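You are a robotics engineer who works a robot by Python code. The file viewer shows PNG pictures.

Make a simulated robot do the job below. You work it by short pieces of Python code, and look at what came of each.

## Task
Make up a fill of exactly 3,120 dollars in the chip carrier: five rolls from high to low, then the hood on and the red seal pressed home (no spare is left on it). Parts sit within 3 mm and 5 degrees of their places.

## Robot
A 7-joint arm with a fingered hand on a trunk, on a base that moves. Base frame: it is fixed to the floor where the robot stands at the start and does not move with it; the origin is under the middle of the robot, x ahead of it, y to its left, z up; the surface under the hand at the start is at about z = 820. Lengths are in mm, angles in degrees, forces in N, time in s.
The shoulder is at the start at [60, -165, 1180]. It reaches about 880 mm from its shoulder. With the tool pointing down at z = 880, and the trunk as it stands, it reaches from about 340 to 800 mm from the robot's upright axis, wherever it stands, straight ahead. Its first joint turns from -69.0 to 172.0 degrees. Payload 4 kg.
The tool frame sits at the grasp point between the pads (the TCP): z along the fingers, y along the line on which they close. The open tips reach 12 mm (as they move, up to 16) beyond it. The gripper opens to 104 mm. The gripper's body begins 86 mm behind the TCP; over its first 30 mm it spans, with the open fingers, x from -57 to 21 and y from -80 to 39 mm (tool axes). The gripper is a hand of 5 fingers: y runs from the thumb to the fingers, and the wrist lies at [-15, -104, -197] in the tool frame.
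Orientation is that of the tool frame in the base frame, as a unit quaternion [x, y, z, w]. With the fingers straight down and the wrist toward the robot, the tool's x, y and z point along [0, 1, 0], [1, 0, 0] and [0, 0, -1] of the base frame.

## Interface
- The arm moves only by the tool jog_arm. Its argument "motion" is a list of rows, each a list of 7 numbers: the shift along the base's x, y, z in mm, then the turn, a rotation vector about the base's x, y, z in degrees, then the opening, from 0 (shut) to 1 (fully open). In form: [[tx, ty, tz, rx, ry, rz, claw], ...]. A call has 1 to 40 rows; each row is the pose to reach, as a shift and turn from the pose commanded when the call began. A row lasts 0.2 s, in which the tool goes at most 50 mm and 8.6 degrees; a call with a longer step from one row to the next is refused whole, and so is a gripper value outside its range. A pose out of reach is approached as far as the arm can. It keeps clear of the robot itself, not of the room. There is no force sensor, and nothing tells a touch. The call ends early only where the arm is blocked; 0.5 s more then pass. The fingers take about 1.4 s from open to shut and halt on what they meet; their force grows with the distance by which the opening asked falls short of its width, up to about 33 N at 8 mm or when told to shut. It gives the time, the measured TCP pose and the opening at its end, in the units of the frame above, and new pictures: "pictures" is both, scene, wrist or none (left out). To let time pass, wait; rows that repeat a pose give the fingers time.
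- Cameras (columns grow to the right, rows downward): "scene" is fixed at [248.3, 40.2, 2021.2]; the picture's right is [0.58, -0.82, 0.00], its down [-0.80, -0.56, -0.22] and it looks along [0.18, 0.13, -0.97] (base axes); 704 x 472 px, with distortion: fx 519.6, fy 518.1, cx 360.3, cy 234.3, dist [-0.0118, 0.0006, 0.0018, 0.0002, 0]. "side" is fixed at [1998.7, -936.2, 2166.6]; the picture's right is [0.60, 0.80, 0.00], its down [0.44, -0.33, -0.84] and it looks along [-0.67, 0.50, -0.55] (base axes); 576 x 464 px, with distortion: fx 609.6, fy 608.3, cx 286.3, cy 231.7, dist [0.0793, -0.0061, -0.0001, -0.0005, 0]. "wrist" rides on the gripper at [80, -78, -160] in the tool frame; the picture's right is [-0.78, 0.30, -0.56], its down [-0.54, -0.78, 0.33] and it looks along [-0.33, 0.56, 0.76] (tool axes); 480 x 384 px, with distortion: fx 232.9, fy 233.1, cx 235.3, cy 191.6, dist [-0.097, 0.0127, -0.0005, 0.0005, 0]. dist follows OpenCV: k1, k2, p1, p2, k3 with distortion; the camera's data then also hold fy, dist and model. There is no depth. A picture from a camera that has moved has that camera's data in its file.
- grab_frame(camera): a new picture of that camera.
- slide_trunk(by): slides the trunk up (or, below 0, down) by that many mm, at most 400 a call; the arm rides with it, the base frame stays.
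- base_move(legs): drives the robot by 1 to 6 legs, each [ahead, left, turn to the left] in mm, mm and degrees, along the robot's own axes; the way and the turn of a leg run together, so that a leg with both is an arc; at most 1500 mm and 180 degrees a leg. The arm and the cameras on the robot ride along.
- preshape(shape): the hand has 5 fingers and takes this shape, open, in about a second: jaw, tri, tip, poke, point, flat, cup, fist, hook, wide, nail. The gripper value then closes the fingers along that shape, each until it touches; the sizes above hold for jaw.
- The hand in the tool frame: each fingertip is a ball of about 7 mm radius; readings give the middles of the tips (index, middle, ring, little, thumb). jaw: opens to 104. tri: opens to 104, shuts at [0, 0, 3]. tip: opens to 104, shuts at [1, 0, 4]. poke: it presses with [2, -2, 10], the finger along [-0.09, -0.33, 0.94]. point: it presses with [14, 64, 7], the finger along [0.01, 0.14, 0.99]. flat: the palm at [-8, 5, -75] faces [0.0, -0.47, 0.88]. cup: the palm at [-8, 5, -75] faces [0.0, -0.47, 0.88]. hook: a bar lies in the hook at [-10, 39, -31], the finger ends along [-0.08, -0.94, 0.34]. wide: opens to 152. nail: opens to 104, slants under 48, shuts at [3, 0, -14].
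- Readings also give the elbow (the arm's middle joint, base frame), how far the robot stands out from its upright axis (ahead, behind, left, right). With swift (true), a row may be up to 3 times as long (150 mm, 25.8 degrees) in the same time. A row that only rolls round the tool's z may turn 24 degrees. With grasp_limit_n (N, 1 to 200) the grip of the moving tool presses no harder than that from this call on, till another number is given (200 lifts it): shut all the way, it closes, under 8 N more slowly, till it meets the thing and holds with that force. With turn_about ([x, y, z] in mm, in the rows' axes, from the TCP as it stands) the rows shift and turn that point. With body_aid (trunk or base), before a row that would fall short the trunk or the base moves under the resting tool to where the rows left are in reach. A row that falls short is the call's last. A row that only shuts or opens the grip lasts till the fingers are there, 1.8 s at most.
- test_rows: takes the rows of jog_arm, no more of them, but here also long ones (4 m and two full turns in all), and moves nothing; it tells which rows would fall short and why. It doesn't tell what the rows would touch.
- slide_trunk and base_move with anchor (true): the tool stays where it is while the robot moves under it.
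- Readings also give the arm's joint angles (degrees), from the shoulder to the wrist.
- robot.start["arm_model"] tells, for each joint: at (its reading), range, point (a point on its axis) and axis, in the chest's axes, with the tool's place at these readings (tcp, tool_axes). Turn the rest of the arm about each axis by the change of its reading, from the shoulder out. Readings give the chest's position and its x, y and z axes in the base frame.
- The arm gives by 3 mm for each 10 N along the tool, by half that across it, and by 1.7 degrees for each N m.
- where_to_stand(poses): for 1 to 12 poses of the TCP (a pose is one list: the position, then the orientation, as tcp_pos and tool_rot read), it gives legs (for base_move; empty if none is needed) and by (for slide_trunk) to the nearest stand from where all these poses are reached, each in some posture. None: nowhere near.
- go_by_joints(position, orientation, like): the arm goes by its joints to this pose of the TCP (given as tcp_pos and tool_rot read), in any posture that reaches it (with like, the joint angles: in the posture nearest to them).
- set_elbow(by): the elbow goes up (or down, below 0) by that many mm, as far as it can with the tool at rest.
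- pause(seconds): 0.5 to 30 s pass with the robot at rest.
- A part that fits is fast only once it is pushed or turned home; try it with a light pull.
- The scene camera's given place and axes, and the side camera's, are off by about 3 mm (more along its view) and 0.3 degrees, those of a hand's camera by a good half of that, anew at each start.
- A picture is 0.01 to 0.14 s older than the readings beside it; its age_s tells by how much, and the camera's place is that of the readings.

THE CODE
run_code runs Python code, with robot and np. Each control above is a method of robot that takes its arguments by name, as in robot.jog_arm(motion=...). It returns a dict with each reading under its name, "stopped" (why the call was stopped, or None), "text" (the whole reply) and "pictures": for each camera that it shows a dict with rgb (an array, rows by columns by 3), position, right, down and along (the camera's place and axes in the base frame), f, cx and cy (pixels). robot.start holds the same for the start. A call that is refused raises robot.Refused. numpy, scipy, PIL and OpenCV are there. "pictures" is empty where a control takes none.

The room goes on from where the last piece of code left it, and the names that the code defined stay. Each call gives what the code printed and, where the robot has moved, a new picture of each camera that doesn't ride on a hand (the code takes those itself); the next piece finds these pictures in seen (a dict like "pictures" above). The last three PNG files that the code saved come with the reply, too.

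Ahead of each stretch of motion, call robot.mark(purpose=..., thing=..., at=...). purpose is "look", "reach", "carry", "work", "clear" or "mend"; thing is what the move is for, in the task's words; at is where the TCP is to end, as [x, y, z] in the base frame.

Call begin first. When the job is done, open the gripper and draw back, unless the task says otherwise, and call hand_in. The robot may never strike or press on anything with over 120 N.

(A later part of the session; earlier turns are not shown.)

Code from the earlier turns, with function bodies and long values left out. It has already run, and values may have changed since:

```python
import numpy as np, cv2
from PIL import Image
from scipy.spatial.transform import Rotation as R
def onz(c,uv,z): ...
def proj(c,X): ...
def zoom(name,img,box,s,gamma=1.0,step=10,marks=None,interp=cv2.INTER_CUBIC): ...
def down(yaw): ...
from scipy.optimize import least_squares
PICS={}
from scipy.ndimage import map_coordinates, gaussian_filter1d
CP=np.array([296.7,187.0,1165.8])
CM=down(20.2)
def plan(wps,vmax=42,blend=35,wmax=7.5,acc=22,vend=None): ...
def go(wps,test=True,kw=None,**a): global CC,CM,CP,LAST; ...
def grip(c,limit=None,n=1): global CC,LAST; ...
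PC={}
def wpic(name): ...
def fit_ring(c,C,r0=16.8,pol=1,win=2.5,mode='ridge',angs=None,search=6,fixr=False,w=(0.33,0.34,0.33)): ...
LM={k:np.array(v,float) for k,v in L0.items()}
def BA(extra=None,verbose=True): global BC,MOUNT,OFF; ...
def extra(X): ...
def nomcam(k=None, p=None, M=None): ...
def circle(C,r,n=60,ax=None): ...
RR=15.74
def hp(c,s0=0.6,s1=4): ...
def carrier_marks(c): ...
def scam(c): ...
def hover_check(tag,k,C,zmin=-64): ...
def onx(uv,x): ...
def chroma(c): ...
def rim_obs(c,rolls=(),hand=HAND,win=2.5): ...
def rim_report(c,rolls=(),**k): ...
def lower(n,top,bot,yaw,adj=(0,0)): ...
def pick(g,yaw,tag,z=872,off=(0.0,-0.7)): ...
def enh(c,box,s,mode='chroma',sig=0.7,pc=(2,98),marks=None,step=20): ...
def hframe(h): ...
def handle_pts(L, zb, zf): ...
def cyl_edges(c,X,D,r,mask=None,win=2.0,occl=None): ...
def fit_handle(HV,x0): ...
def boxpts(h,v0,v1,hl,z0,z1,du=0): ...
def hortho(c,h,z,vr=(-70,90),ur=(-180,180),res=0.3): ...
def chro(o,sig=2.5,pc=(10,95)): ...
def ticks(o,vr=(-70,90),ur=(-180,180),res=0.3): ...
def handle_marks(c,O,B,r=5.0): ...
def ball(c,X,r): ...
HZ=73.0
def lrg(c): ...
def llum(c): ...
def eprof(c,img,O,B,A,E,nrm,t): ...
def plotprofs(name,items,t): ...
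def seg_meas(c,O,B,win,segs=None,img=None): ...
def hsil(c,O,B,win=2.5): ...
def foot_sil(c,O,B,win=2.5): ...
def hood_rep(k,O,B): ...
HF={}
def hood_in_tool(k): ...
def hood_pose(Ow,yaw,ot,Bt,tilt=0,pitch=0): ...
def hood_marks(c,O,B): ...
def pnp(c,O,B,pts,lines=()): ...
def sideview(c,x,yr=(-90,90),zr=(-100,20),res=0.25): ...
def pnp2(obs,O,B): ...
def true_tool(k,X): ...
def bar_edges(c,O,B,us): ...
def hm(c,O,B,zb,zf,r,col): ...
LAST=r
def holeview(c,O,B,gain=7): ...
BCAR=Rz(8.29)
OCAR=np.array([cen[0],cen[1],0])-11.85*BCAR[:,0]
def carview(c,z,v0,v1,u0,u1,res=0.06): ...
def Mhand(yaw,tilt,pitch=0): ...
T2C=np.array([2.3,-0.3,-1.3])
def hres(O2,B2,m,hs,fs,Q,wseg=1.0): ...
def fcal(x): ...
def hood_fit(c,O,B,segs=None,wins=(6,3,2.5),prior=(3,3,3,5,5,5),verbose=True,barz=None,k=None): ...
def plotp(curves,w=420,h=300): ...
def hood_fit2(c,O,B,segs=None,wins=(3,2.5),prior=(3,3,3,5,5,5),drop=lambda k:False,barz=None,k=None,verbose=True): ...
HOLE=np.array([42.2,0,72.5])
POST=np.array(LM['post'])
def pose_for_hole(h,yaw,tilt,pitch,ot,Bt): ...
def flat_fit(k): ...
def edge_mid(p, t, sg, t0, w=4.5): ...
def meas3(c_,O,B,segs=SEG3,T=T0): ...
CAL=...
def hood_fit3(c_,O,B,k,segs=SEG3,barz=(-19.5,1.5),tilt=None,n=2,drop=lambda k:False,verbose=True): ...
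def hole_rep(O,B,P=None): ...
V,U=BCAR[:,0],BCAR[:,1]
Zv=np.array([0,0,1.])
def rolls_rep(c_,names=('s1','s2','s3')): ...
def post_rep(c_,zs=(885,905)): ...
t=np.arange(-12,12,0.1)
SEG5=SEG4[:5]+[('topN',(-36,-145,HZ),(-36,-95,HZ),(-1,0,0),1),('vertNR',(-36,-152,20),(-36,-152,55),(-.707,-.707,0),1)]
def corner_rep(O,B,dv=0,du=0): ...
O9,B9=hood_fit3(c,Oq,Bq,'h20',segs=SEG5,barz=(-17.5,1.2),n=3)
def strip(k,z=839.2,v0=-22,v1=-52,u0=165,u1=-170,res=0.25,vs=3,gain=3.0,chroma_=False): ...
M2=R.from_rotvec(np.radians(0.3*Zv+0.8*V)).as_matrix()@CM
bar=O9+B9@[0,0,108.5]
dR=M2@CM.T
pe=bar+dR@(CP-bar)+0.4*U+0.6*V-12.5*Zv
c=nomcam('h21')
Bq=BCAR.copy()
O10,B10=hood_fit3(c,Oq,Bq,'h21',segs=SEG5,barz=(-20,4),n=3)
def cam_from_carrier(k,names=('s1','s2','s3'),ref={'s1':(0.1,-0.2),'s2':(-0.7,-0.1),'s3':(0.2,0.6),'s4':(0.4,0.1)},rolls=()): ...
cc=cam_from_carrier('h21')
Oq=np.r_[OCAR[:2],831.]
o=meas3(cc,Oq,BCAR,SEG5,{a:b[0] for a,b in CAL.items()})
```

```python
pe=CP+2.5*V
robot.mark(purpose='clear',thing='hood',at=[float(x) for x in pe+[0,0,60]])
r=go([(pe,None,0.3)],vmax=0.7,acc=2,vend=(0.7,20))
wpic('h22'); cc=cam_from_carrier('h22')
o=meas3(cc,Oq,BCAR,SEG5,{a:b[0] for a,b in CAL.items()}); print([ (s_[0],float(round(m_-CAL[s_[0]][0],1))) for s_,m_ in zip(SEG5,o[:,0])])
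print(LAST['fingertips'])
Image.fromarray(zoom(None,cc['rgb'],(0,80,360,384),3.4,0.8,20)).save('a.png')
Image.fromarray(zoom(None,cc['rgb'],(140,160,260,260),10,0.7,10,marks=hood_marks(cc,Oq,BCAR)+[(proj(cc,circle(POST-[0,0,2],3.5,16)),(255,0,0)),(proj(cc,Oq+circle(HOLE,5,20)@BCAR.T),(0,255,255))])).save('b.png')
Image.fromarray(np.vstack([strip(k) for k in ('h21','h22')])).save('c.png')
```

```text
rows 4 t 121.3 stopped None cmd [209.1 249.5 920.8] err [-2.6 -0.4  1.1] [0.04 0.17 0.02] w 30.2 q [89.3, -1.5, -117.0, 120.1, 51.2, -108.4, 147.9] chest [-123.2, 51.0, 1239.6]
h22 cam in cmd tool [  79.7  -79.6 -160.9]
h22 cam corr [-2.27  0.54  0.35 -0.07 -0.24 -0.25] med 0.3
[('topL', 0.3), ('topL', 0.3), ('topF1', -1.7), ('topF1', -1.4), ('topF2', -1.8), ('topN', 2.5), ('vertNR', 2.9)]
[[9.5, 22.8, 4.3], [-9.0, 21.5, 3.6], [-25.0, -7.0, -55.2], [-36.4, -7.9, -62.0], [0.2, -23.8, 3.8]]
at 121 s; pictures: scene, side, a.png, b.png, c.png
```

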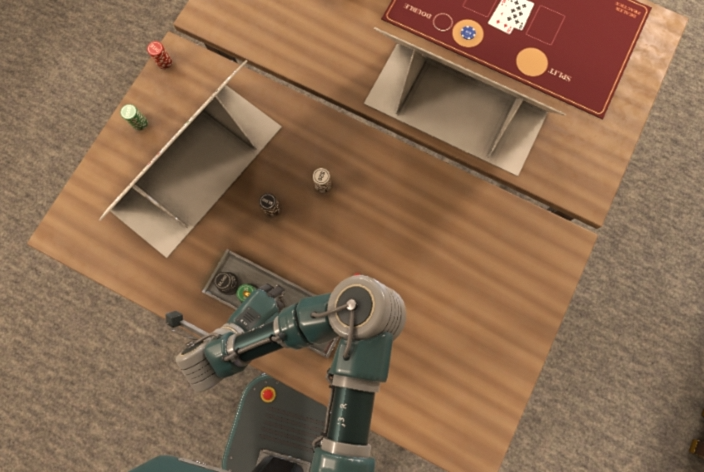

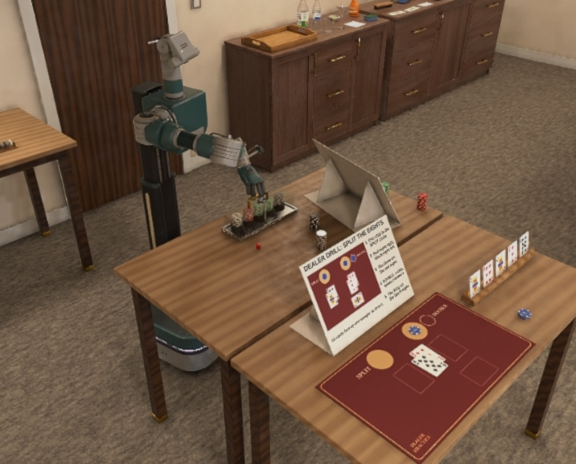

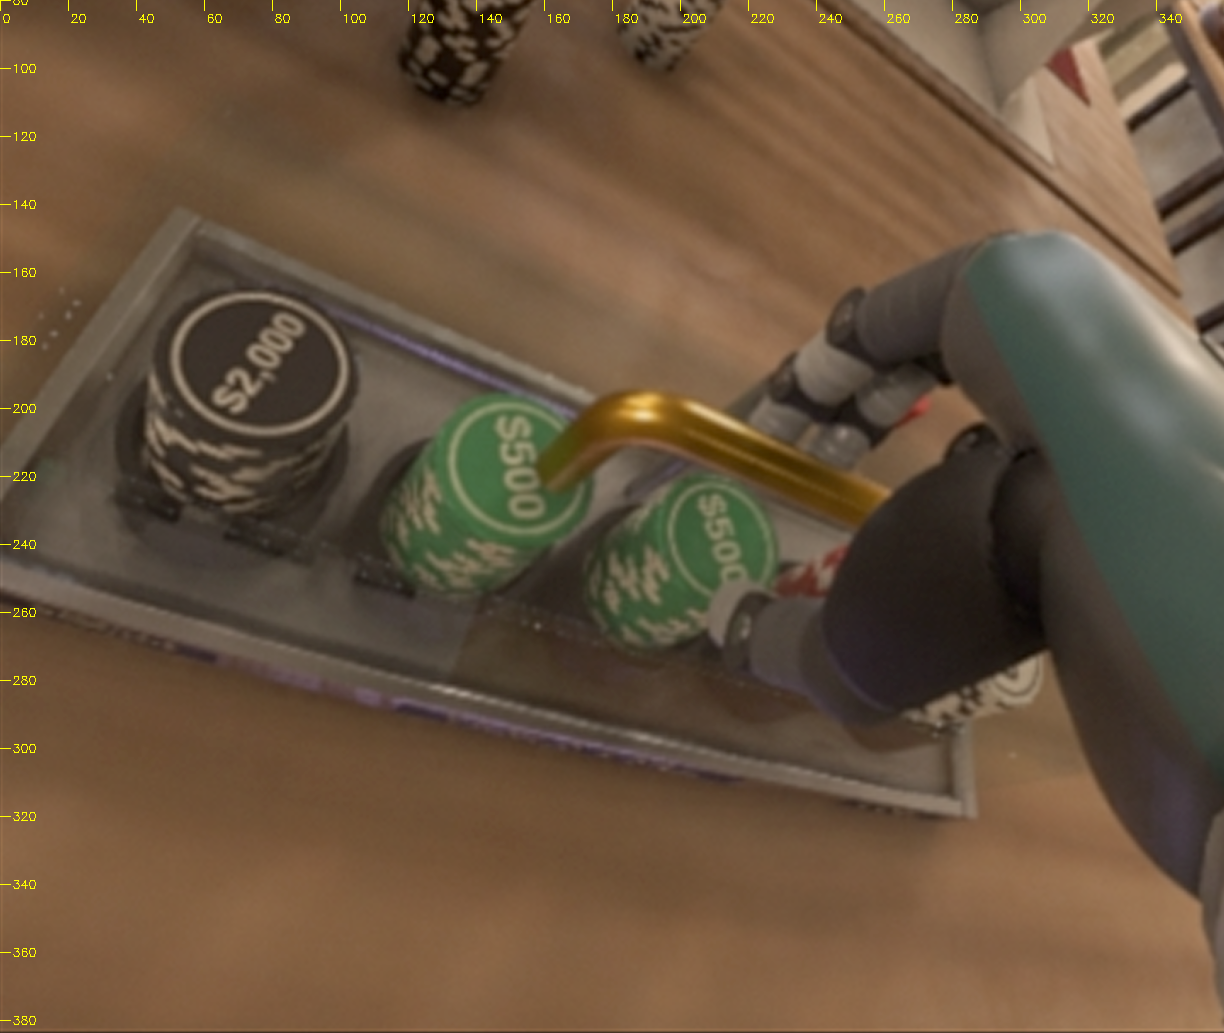

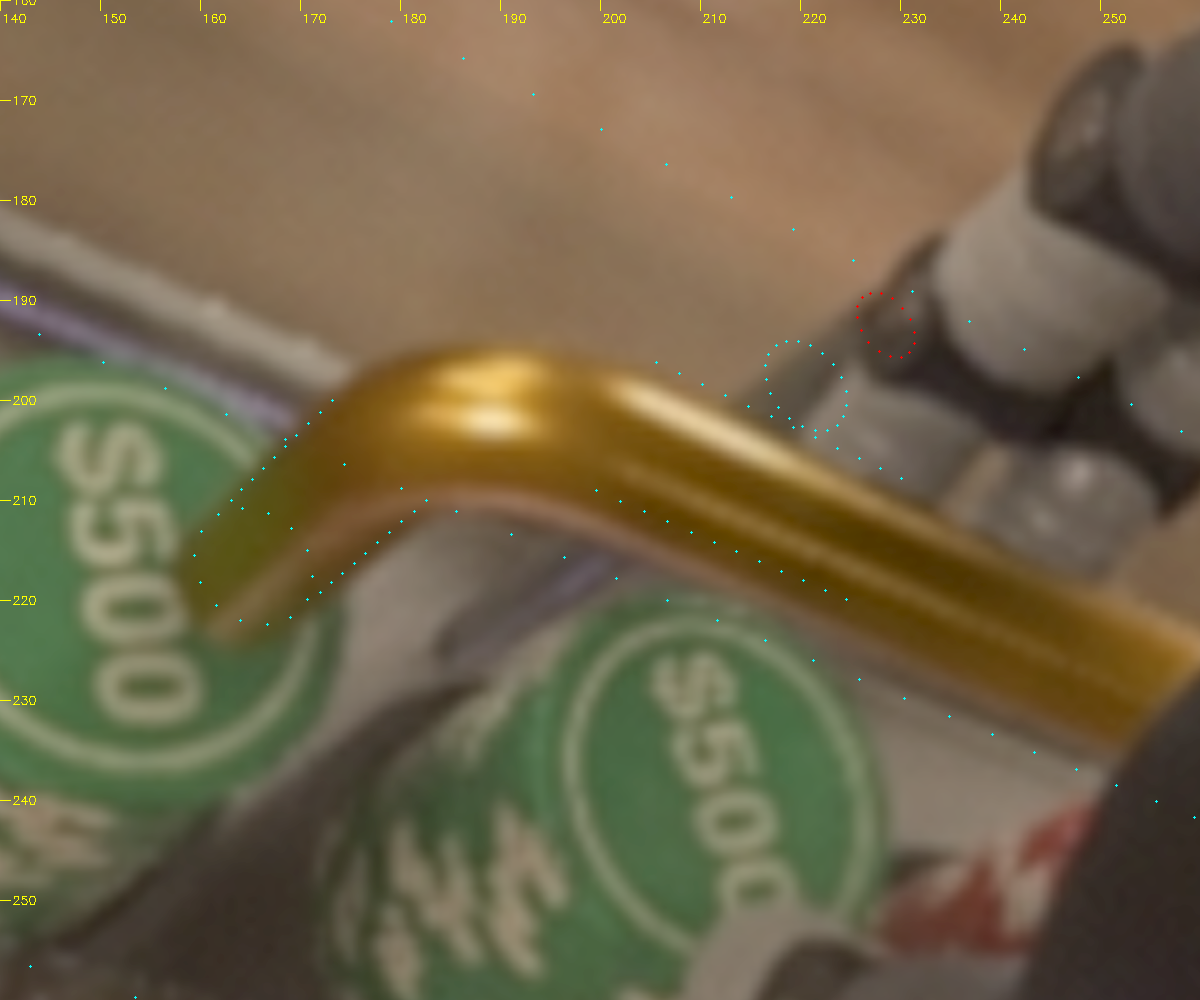

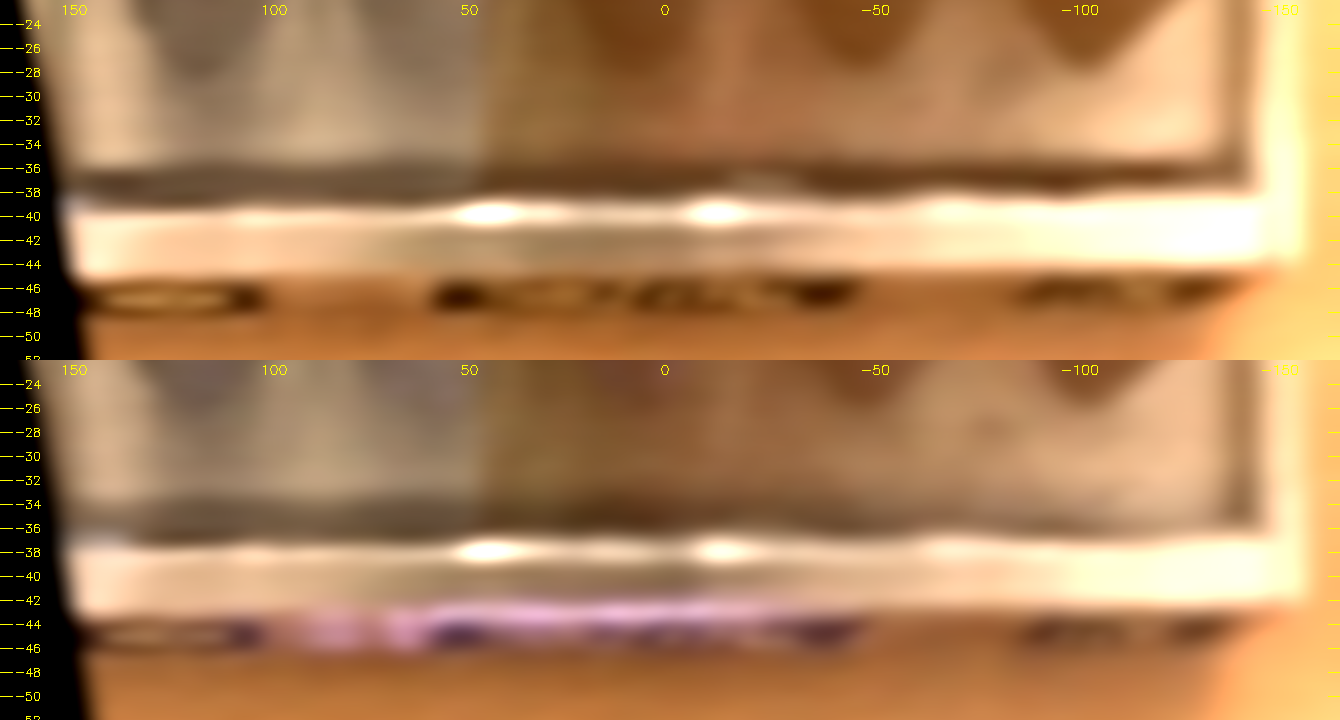

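```python
S0=np.array([375,135,830.])
views=[]
for k in PICS:
    if k not in PC: continue
    try: c_=BC[k] if k in BC else nomcam(k)
    except Exception as e: continue
    d=S0-c_['position']
    if d@c_['along']/np.linalg.norm(d)<0.6: continue
    uv=proj(c_,S0)[0]
    if not(15<uv[0]<465 and 15<uv[1]<369): continue
    f=np.asarray(PICS[k]['rgb']).astype(float)[int(uv[1])-3:int(uv[1])+4,int(uv[0])-3:int(uv[0])+4]
    red=(f[...,0]/(f[...,1]+1)).mean()
    if red>1.9: views.append((np.linalg.norm(d),k,uv,c_))
views.sort(key=lambda x:x[0]); print([(k,int(d)) for d,k,_,_ in views])
tiles=[]
for d,k,uv,c_ in views[:12]:
    h=int(26*233/d)+2; box=(uv[0]-h,uv[1]-h,uv[0]+h,uv[1]+h)
    o=zoom(None,PICS[k]['rgb'],box,320/(2*h),0.8,0,marks=[(proj(c_,np.vstack([circle([375,135,819],9,24),circle([375,135,841],9,24)])),(0,255,255))]); o=cv2.resize(o,(320,320)); cv2.putText(o,k,(4,16),0,0.55,(255,255,0),1); tiles.append(o)
while len(tiles)%4: tiles.append(np.zeros((320,320,3),np.uint8))
Image.fromarray(np.vstack([np.hstack(tiles[i:i+4]) for i in range(0,len(tiles),4)])).save('a.png')
```

```text
[('whiteAa', 236), ('w19', 280), ('w21', 329), ('w20', 351), ('w15', 356), ('w14', 387), ('w2', 537)]
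at 121 s; pictures: a.png
```

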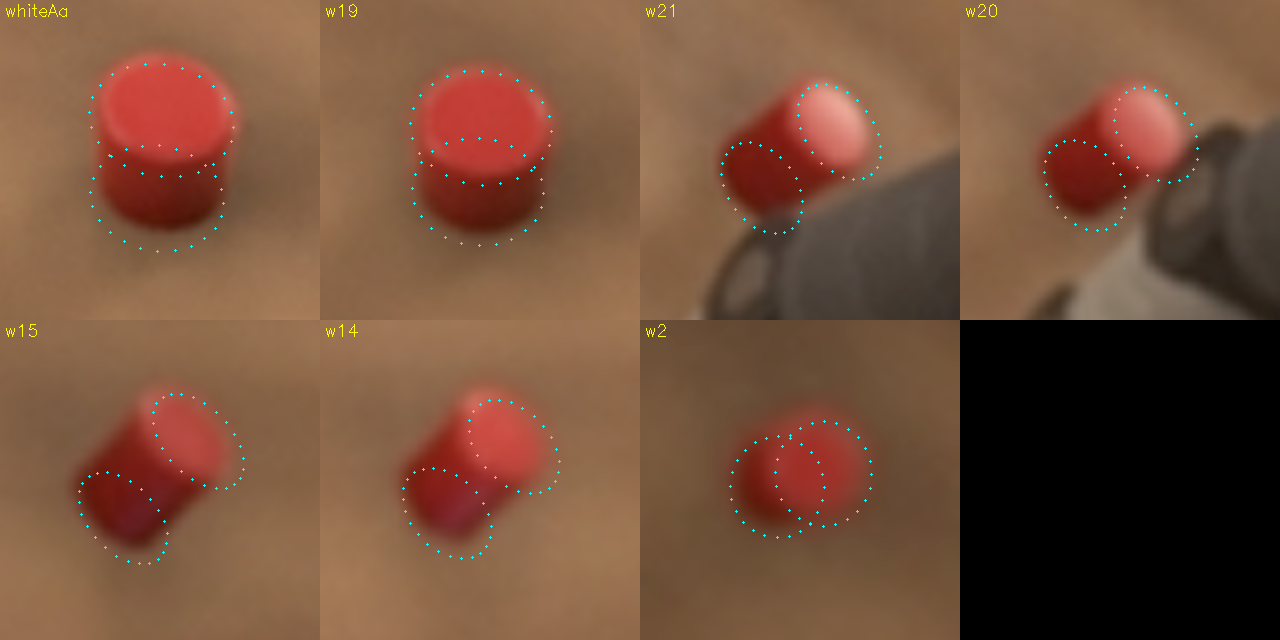

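```python
def red_outline(c_,C,rad=30,thr=0.5):
    f=np.asarray(c_['rgb']).astype(float)+2; im=np.log(f[...,0]/f[...,1]); uv=proj(c_,C)[0]; d=np.linalg.norm(C-c_['position']); s=c_['f']/d; out=[]
    for a in np.radians(np.arange(0,360,8)):
        tt=np.arange(0,rad*s*1.2,0.1); P=uv+tt[:,None]*[np.cos(a),np.sin(a)]; v=map_coordinates(im,[P[:,1],P[:,0]],order=1,mode='nearest')
        j=np.argmax(v<0.55)
        if j<10: continue
        lo=v[min(j+25,len(v)-1)]; hi=v[max(j-25,0)]; j=max(j-25,0)+np.argmax(v[max(j-25,0):]<(lo+hi)/2); out.append((P[j],lo))
    return out
def cyl_dist(c_,C,ax,r_,h,pts):
    e1=np.cross(ax,[1,0,0]); e1/=np.linalg.norm(e1); e2=np.cross(ax,e1); a=np.radians(np.arange(0,360,5))
    ring=r_*(np.cos(a)[:,None]*e1+np.sin(a)[:,None]*e2); P=proj(c_,np.vstack([C+ring,C+ring+h*ax]))
    from scipy.spatial import ConvexHull
    H=ConvexHull(P).equations; return (pts@H[:,:2].T+H[:,2]).max(1)
ob=[]
for d,k,uv,c_ in views[:6]:
    o=red_outline(c_,np.array([376,136.5,830.])); ob.append((k,c_,np.array([p for p,lo in o if lo>0.27])))
f=lambda x:np.concatenate([cyl_dist(c_,np.array([x[0],x[1],819.]),Zv,x[2],x[3],p) for k,c_,p in ob])
s_=least_squares(f,[376,136.5,9,22],loss='soft_l1',f_scale=0.4,diff_step=1e-4); print(s_.x.round(2),np.median(np.abs(s_.fun)).round(2)); SE=s_.x
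for k,c_,p in ob:
    s1=least_squares(lambda x:cyl_dist(c_,np.array([x[0],x[1],819.]),Zv,x[2],x[3],p),SE,loss='soft_l1',f_scale=0.4,diff_step=1e-4); print(k,s1.x.round(1),len(p))
print(T2C)
for yaw in (45,65,80):
    rows,_,_,_=plan([(CP+[0,0,55],None,None),(np.array([SE[0],SE[1],900]),down(yaw),None),(np.array([SE[0],SE[1],834]),None,None),(np.array([SE[0],SE[1],960]),None,None),(np.r_[POST[:2],960],None,None),(np.r_[POST[:2],910],None,None)],vmax=48,acc=60)
    print(yaw,len(rows),robot.test_rows(motion=rows.tolist())['text'][:200])
```

```text
[377.48 136.01   8.64  20.58] 0.43
whiteAa [378.5 136.4   8.9  19.5] 45
w19 [377.2 135.9   9.   18.9] 45
w21 [378.  135.2   9.5  13.8] 34
w20 [376.4 137.3   8.3  17.5] 40
w15 [378.  134.7   8.3  20.2] 45
w14 [378.6 134.5   8.4  20.5] 45
[ 2.3 -0.3 -1.3]
45 16 every row is in reach
fingertips at the last pose, as now bent (base frame): [[260.0, 280.0, 907.0], [272.0, 267.0, 907.0], [263.0, 235.0, 967.0], [271.0, 227.0, 973.0], [234.0, 241.0, 908.0]]
65 18 every row is in reach
fingertips at the last pose, as now bent (base frame): [[252.0, 282.0, 907.0], [268.0, 274.0, 907.0], [270.0, 241.0, 967.0], [280.0, 235.0, 973.0], [241.0, 236.0, 908.0]]
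80 20 every row is in reach
fingertips at the last pose, as now bent (base frame): [[246.0, 282.0, 907.0], [263.0, 278.0, 907.0], [274.0, 247.0, 967.0], [285.0, 244.0, 973.0], [246.0, 234.0, 908.0]]
at 121 s; pictures: scene, side
```

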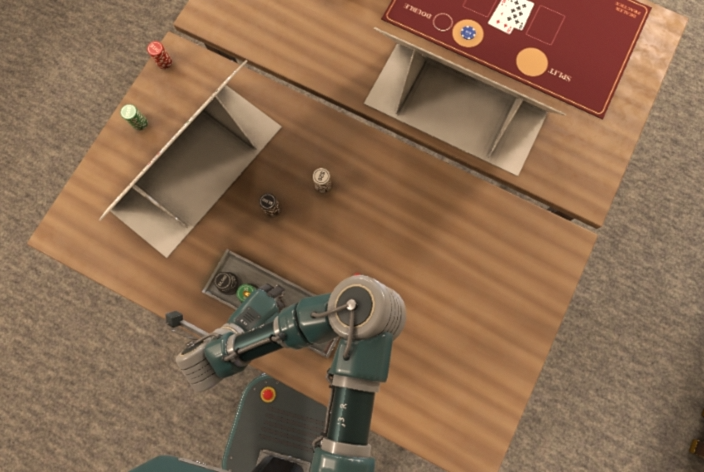

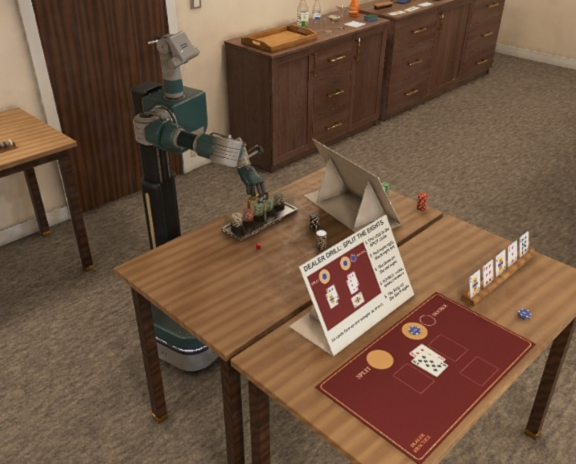

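```python
YS=68.; MS=down(YS)
GO=np.array([2.3,-0.3,0.])   # where a held thing shows in the commanded tool frame
ps=np.array([SE[0],SE[1],0])-MS@(GO+[0,1.0,0]); ps[2]=872
robot.mark(purpose='reach',thing='red seal',at=[float(ps[0]),float(ps[1]),834.0])
Mm=R.from_rotvec(0.72*R.from_matrix(MS@CM.T).as_rotvec()).as_matrix()@CM
r=go([(CP+[0,0,56],None,0.3),(np.array([345,158,962.]),Mm,0.4),(ps,MS,0.42)],vmax=42,acc=18,blend=[22,50])
wpic('k1'); c=nomcam('k1'); print(LAST['fingertips'])
Image.fromarray(zoom(None,c['rgb'],(0,0,480,384),2.6,0.8,20,marks=hood_marks(c,Oq,BCAR)+[(proj(c,np.vstack([circle([SE[0],SE[1],819],SE[2],24),circle([SE[0],SE[1],819+SE[3]],SE[2],24)])),(0,255,0))])).save('a.png')
```

```text
rows 13 t 124.4 stopped None cmd [379.3 134.5 872. ] err [-0.8 -0.2 -0.7] [0.04 0.22 0.21] w 42.4 q [93.6, 48.6, -126.2, 108.6, 58.9, -23.1, 31.5] chest [-123.0, 49.2, 1242.2]
k1 cam in cmd tool [  79.9  -78.8 -160.5]
[[8.6, 28.4, 4.3], [-9.0, 27.9, 3.9], [-25.0, -7.0, -55.2], [-36.4, -7.9, -62.0], [-0.5, -29.1, 2.8]]
at 124 s; pictures: scene, side, a.png
```

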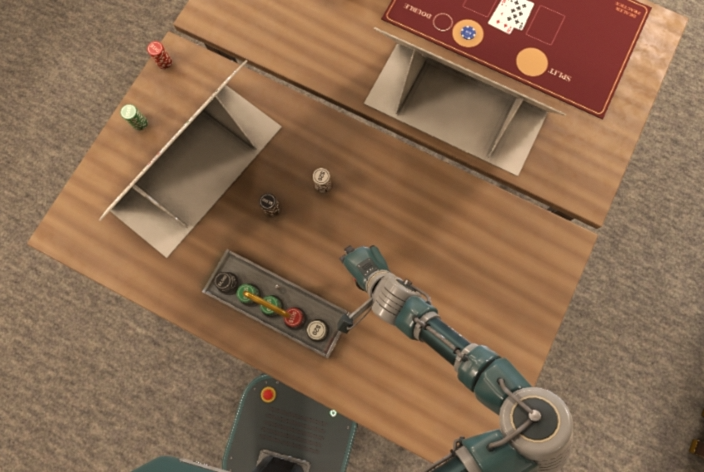

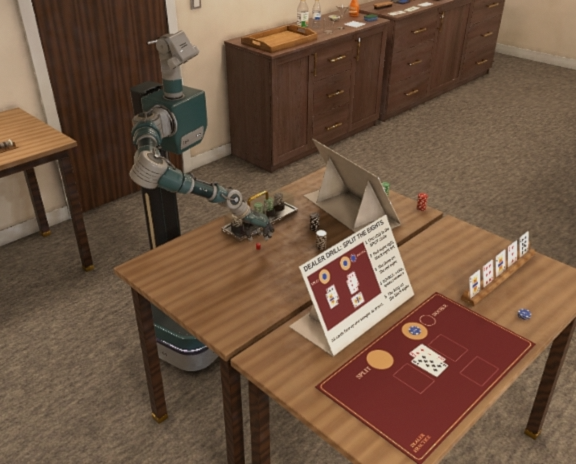

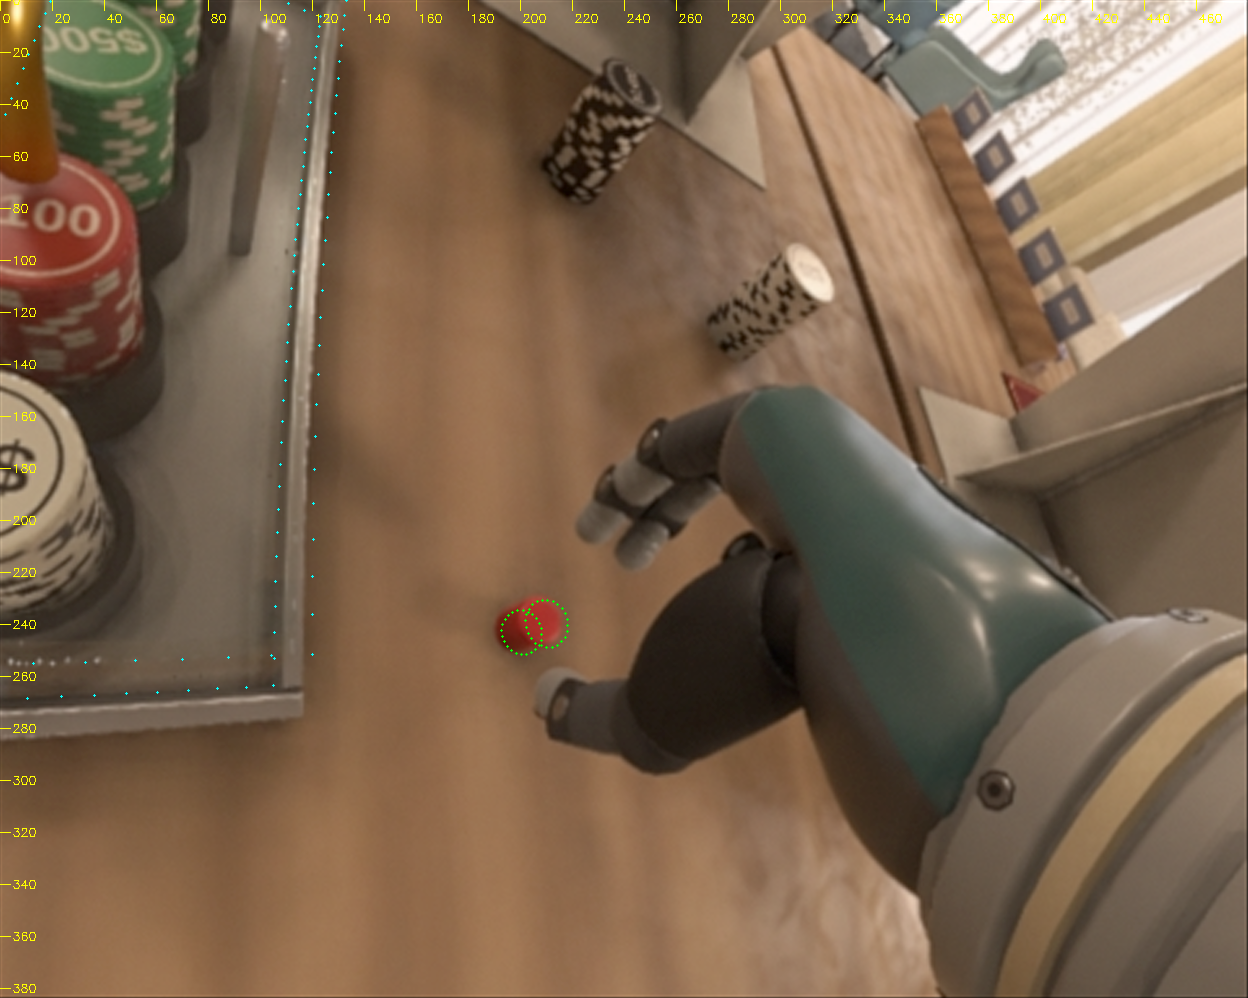

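```python
o=red_outline(c,np.array([SE[0]-1,SE[1]+1,830.])); p=np.array([p_ for p_,lo in o if lo>0.25])
s1=least_squares(lambda x:np.r_[cyl_dist(c,np.array([x[0],x[1],819.]),Zv,x[2],x[3],p),(x[3]-20.5)/1.5],SE,loss='soft_l1',f_scale=0.4,diff_step=1e-4); print(s1.x.round(1),len(p)); SK=s1.x
print('true tool',true_tool('k1',np.array([SK[0],SK[1],819.])).round(1),'cmd tool',(CM.T@(np.array([SK[0],SK[1],819.])-CP)).round(1))
rim_report(c)
A_=zoom(None,c['rgb'],(180,220,230,270),12,0.7,10,marks=[(proj(c,np.vstack([circle([SK[0],SK[1],819],SK[2],24),circle([SK[0],SK[1],819+SK[3]],SK[2],24)])),(0,255,0))])
B_=zoom(None,c['rgb'],(80,0,130,50),12,0.7,10,marks=[(proj(c,np.vstack([circle(POST-[0,0,2],3.5,16),Oq+circle(HOLE,5,20)@BCAR.T])),(0,255,255))])
Image.fromarray(np.hstack([A_,B_])).save('a.png')
Image.fromarray(np.hstack([zoom(None,c['rgb'],(0,180,140,300),5,0.7,10,marks=hood_marks(c,Oq,BCAR)),enh(c,(0,180,140,300),5,mode='lum')])).save('b.png')
s=scam(seen['scene']); Image.fromarray(np.hstack([zoom(None,s['rgb'],(195,240,360,370),4.2,0.8,20),enh(s,(195,240,360,370),4.2,mode='lum',marks=hood_marks(s,Oq,BCAR))])).save('c.png')
```

```text
[375.3 137.    8.9  19.5] 45
true tool [ 1.5  0.6 54.4] cmd tool [ 4.7  0.8 53. ]
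   far 77 outward offset -1.10 +- 0.14  first/last third -1.00 -1.20
at 124 s; pictures: a.png, b.png, c.png
```

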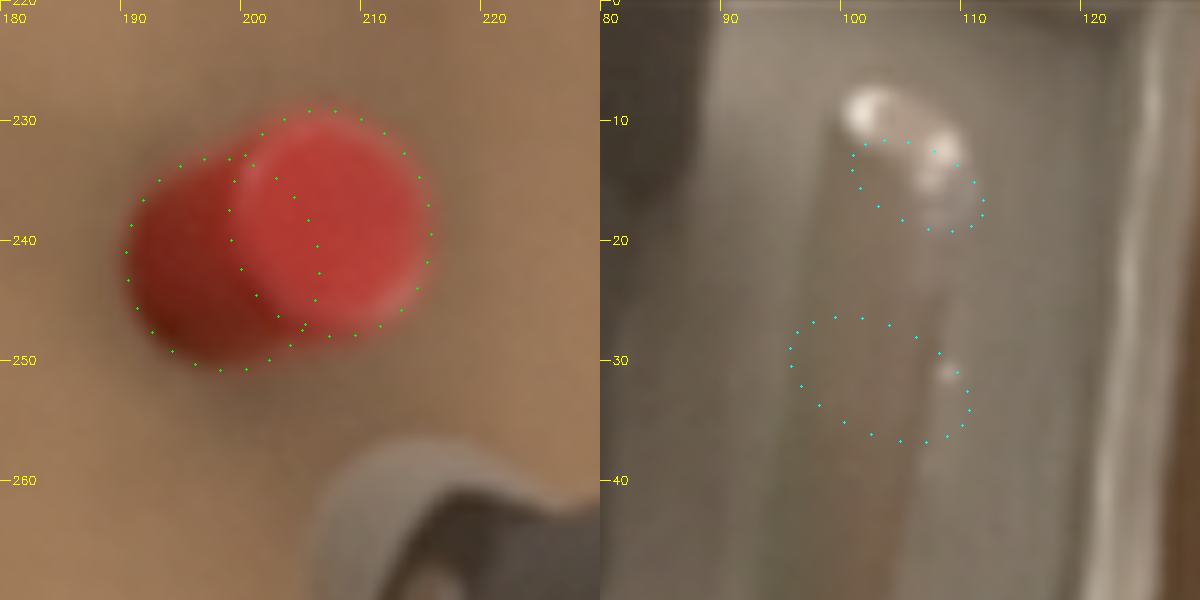

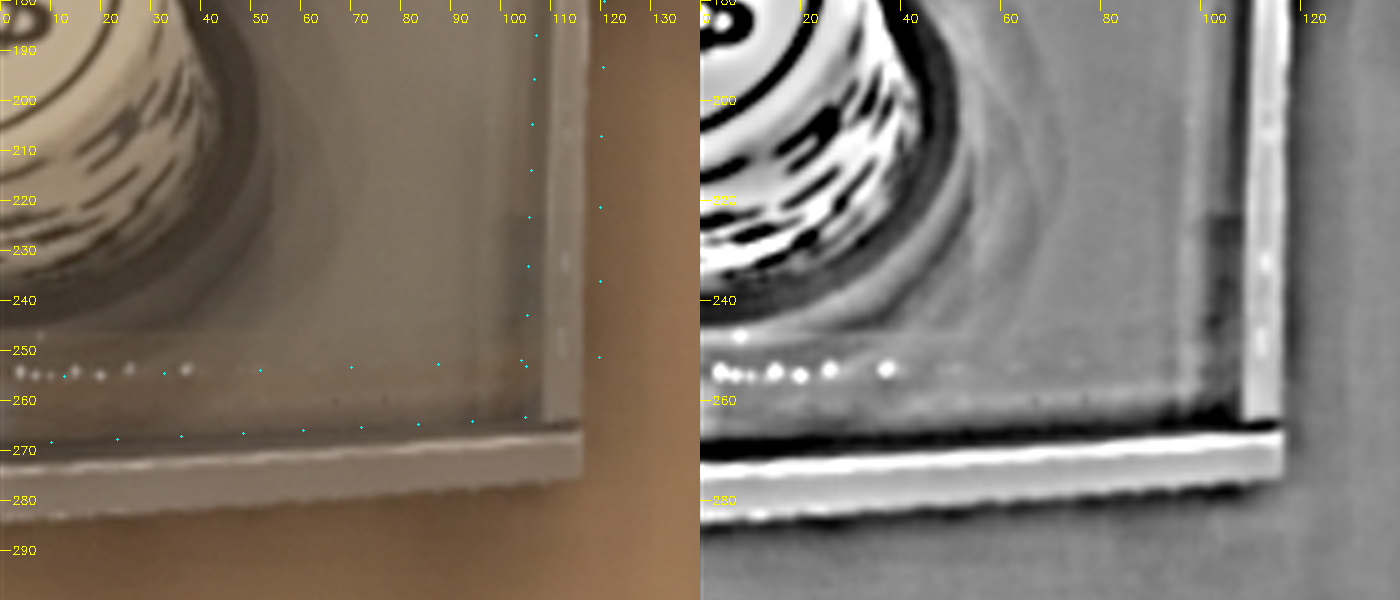

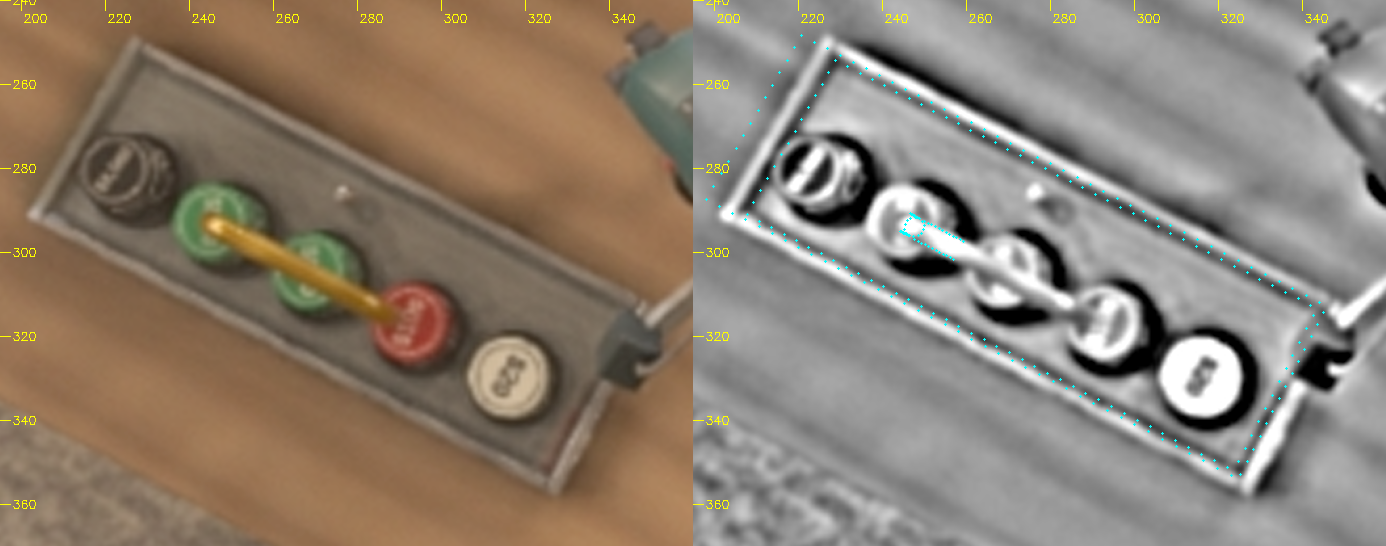

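```python
pg=CP+CM@np.array([1.8,-0.2,0]); pg[2]=835.3
r=go([(pg,None,0.36)],vmax=16,acc=10)
r=grip(0,20)
wpic('k2'); c=nomcam('k2')
A_=zoom(None,c['rgb'],(185,195,265,275),10,0.7,10,marks=[(proj(c,np.vstack([circle([SK[0],SK[1],819],SK[2],24),circle([SK[0],SK[1],819+SK[3]],SK[2],24)])),(0,255,0))])
Image.fromarray(A_).save('a.png')
```

```text
rows 4 t 125.6 stopped None cmd [377.6 135.  835.3] err [-0.7  0.1  0.3] [-0.09  0.13  0.21] w 37.7 q [86.7, 47.6, -123.7, 105.2, 52.6, -21.9, 34.1] chest [-122.9, 49.2, 1242.1]
rows 1 t 127.1 stopped None cmd [377.6 135.  835.3] err [-0.8 -0.1  0.5] [-0.09  0.13  0.21] w 8.8 q [86.7, 47.6, -123.7, 105.2, 52.6, -21.9, 34.1] chest [-122.9, 49.2, 1242.1]
[[9.1, 12.5, 3.8], [-9.4, 8.2, 3.0], [-24.6, -7.5, -56.6], [-35.8, -8.2, -62.9], [0.3, -13.2, 3.0]]
k2 cam in cmd tool [  80.   -78.7 -160.3]
at 127 s; pictures: scene, side, a.png
```

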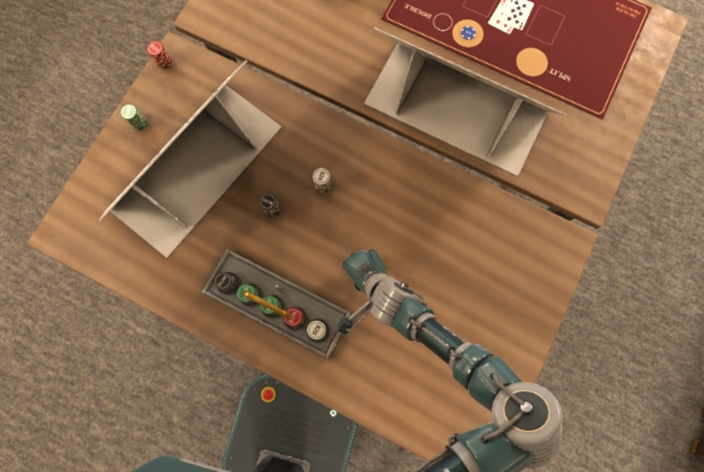

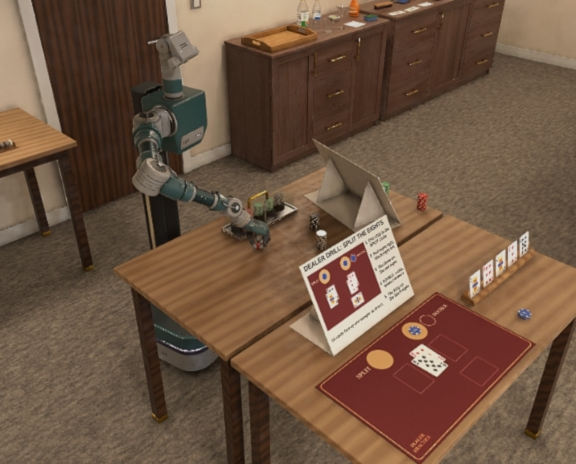

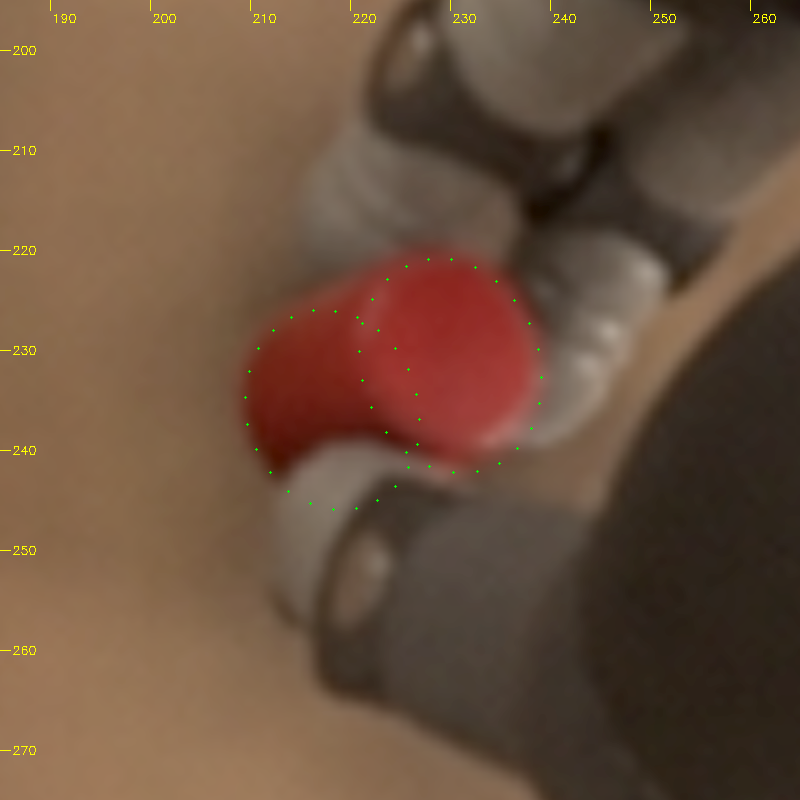

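```python
so=CM.T@(np.array([SK[0],SK[1],819.])-CP); print('seal bottom in cmd tool',so.round(1))
ph=np.r_[POST[:2]+[-1.3,0.5],928.]-CM@so
robot.mark(purpose='carry',thing='red seal',at=[float(ph[0]),float(ph[1]),920.0])
r=go([(np.r_[CP[:2]+[-4,4],ph[2]+14],None,None),(ph+[0,0,0],None,None)],vmax=36,acc=14,blend=55)
wpic('k3'); c=nomcam('k3'); print(LAST['fingertips'])
Sb=CP+CM@so
mk=[(proj(c,np.vstack([circle(Sb,SK[2],24),circle(Sb+[0,0,SK[3]],SK[2],24)])),(0,255,0)),(proj(c,np.vstack([circle(POST,3.5,16),circle(np.r_[POST[:2],903.5],3.5,16),circle(np.r_[POST[:2],831],3.5,16)])),(0,255,255))]
Image.fromarray(zoom(None,c['rgb'],(140,190,260,290),10,0.7,10,marks=mk)).save('a.png')
Image.fromarray(zoom(None,c['rgb'],(0,0,480,384),2.6,0.8,20,marks=hood_marks(c,Oq,BCAR))).save('b.png')
rim_report(c)
```

```text
seal bottom in cmd tool [ 2.9  1.  16.3]
rows 10 t 129.5 stopped None cmd [253.4 255.8 944.3] err [-1.9  0.4  0.9] [-0.09  0.13  0.1 ] w 7.3 q [90.7, 32.1, -110.8, 122.9, 45.6, -49.7, 61.4] chest [-122.1, 51.0, 1245.2]
k3 cam in cmd tool [  80.1  -77.2 -160.1]
[[10.4, 12.0, 4.3], [-8.2, 5.7, 2.1], [-24.2, -5.0, -65.7], [-37.6, -5.7, -71.5], [-0.5, -12.1, 3.6]]
   left 21 outward offset 0.70 +- 0.87  first/last third 0.90 0.80
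   far 55 outward offset -1.20 +- 0.31  first/last third -1.40 -1.00
at 130 s; pictures: scene, side, a.png, b.png
```

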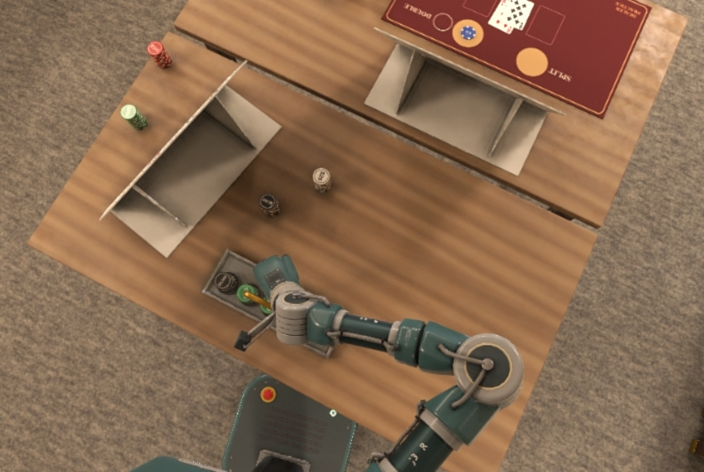

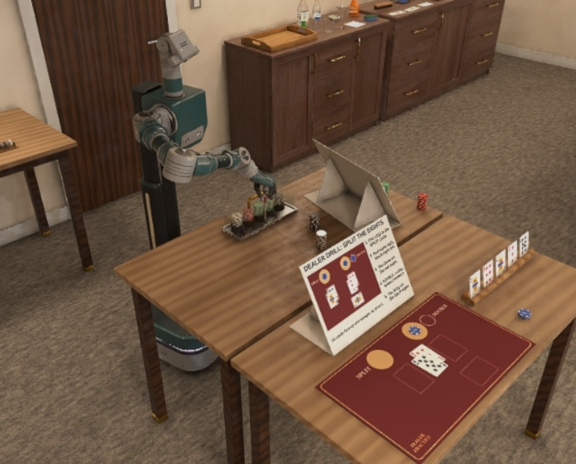

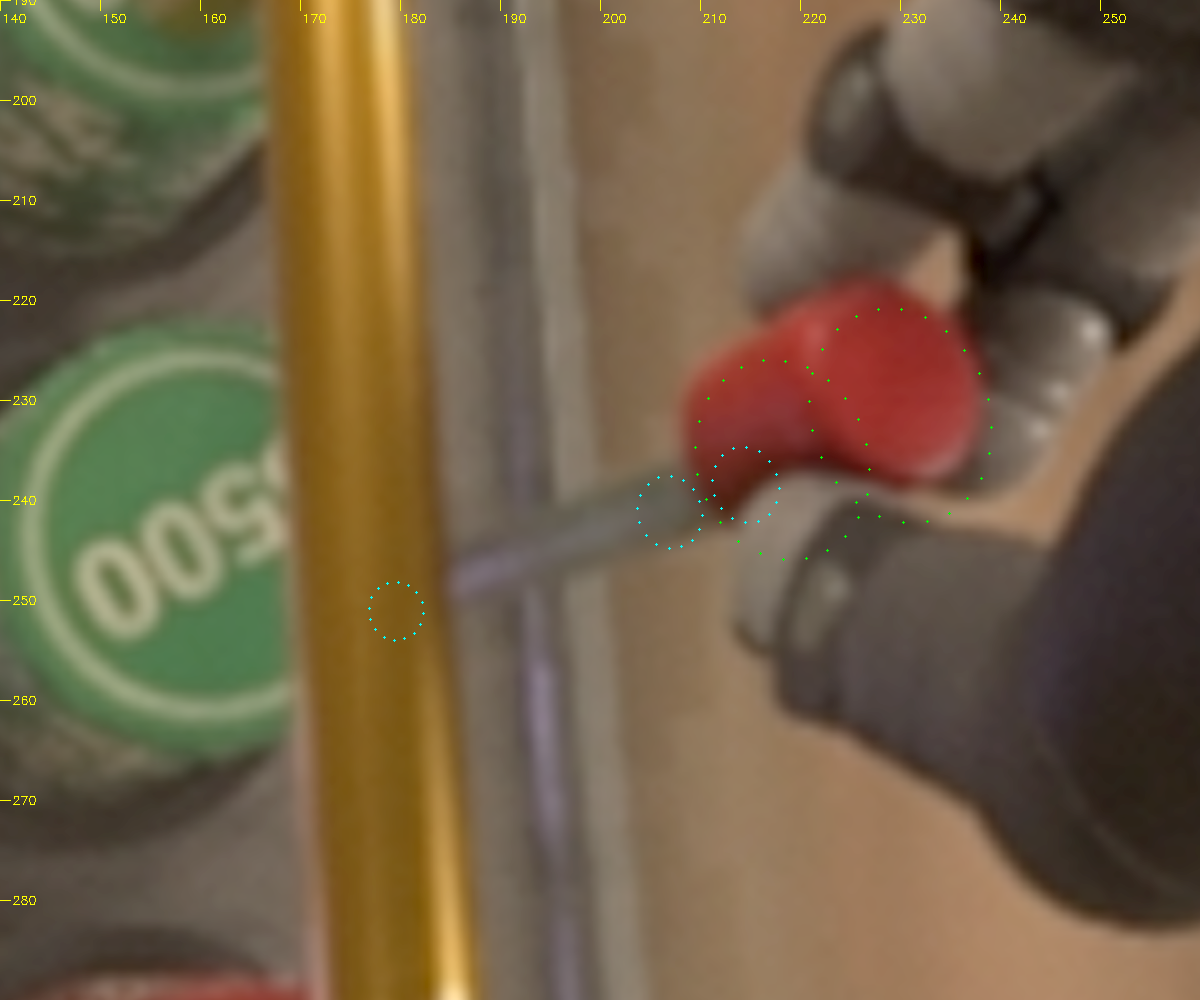

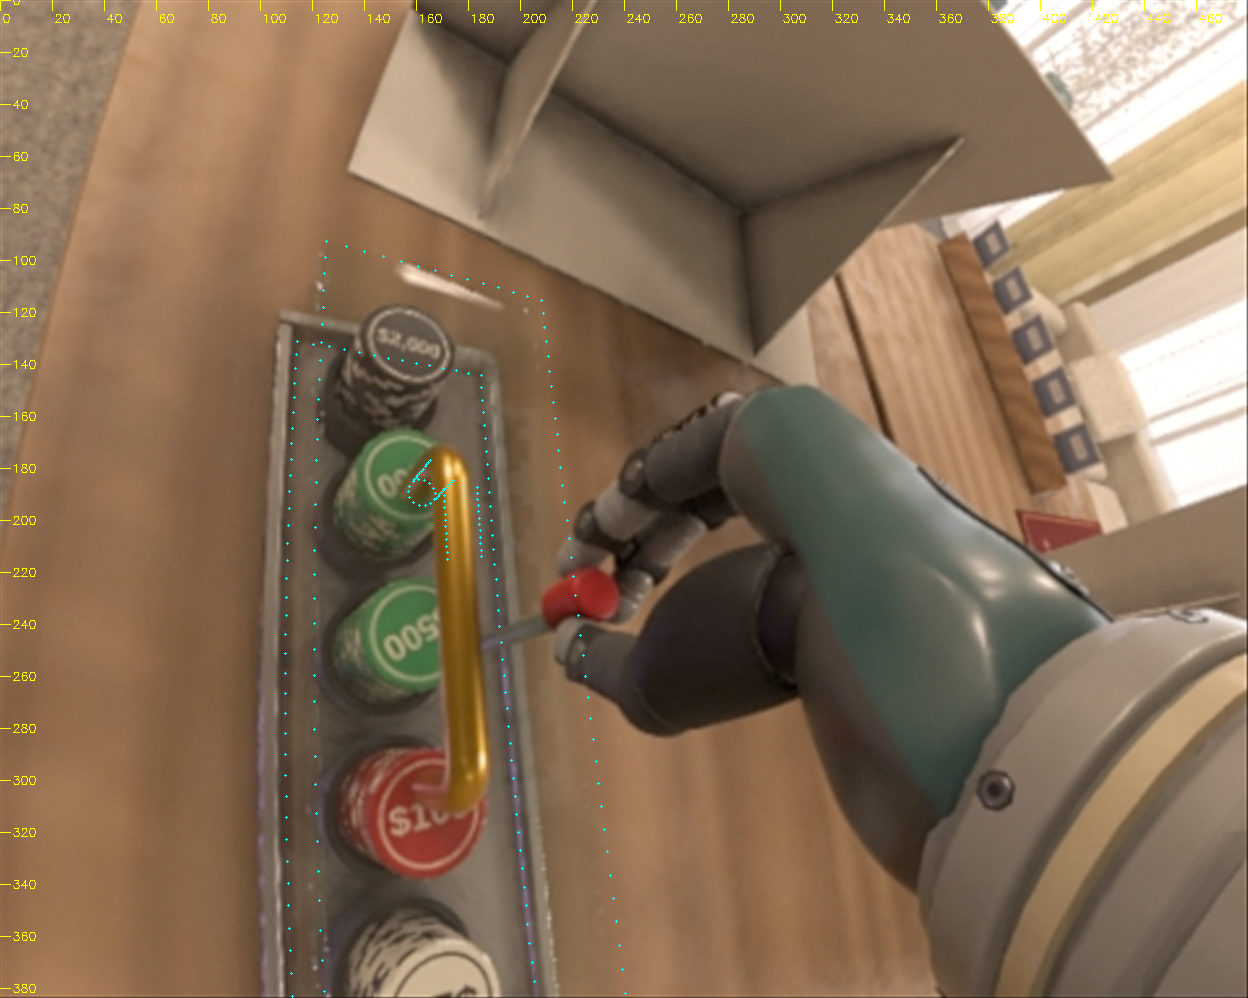

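```python
def seal_pts(c_,uv,angs,rmax=24):
    f=np.asarray(c_['rgb']).astype(float)+2; im=np.log(f[...,0]/f[...,1]); out=[]
    for a in np.radians(angs):
        tt=np.arange(0,rmax,0.1); P=np.array(uv)+tt[:,None]*[np.cos(a),np.sin(a)]; v=map_coordinates(im,[P[:,1],P[:,0]],order=1,mode='nearest')
        j=np.argmax(v<0.52)
        if j<10: continue
        lo=v[min(j+22,len(v)-1)]; j0=max(j-25,0); hi=v[j0]; out.append(P[j0+np.argmax(v[j0:]<(lo+hi)/2)])
    return np.array(out)
def seal_fit(k,uv,angs,z=16.3,sz=0.05,r_=SK[2],h=SK[3],x0=(3,1),st=3.0):
    c_=nomcam(k); p,M=PC[k][:2]; pts=seal_pts(c_,uv,angs)
    def pose(x):
        ax=M@np.array([np.radians(x[3]),np.radians(x[4]),-1.]); ax/=np.linalg.norm(ax); return p+M@x[:3],ax
    f=lambda x:np.r_[cyl_dist(c_,*pose(x),r_,h,pts)/0.3,(x[2]-z)/sz,x[3:]/st]
    s_=least_squares(f,[x0[0],x0[1],z,0.01,0.01],loss='soft_l1',diff_step=1e-3); print(k,'bottom in cmd tool',s_.x[:3].round(1),'lean x,y',s_.x[3:].round(1),'med',np.median(np.abs(s_.fun)).round(2)); return pose(s_.x),pts,s_.x
ANG=np.r_[np.arange(150,385,5)]
seal_fit('k2',(224,231),ANG)
wpic('k4')
for k in ('k3','k4'): (Sb,Sa),pts,xs=seal_fit(k,(223,229),ANG)
seal_fit('k4',(223,229),ANG,sz=3)
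cc=cam_from_carrier('k4',names=('s4',),rolls=('s1',)); c=nomcam('k4')
rolls_rep(c,('s1','s2','s3','s4')); post_rep(c,(872,905))
print('seal bottom - post',(BCAR.T@(Sb-POST)).round(1))
mk=[(proj(c,np.vstack([circle(Sb,SK[2],24),circle(Sb+SK[3]*Sa,SK[2],24)])),(0,255,0)),(pts,(255,255,0))]
Image.fromarray(zoom(None,c['rgb'],(175,195,265,275),12,0.7,10,marks=mk)).save('a.png')
```

```text
k2 bottom in cmd tool [ 3.5  2.  16.3] lean x,y [-0.   0.2] med 0.63
k4 cam in cmd tool [  80.1  -77.2 -160.1]
k3 bottom in cmd tool [ 4.7  1.9 16.3] lean x,y [0.6 6. ] med 1.09
k4 bottom in cmd tool [ 4.7  1.9 16.3] lean x,y [0.5 6.5] med 1.09
k4 bottom in cmd tool [ 8.3 -2.3  5.7] lean x,y [ 6.7 -2.1] med 0.77
k4 cam corr [ 0.5   0.07 -0.26 -0.06 -0.15 -0.13] med 0.22
   s1 [-1.   1.1] r 15.82 60
   s2 [-1.8  0.8] r 15.84 45
   s3 [-0.9  1.1] r 15.72 44
   s4 [-0.4  0.6] r 15.78 50
  post edges -1.6 4.4 mid 1.40 along (v,u) [-0.26  0.97]
seal bottom - post [-2.3  2.4  9.3]
at 130 s; pictures: a.png
```

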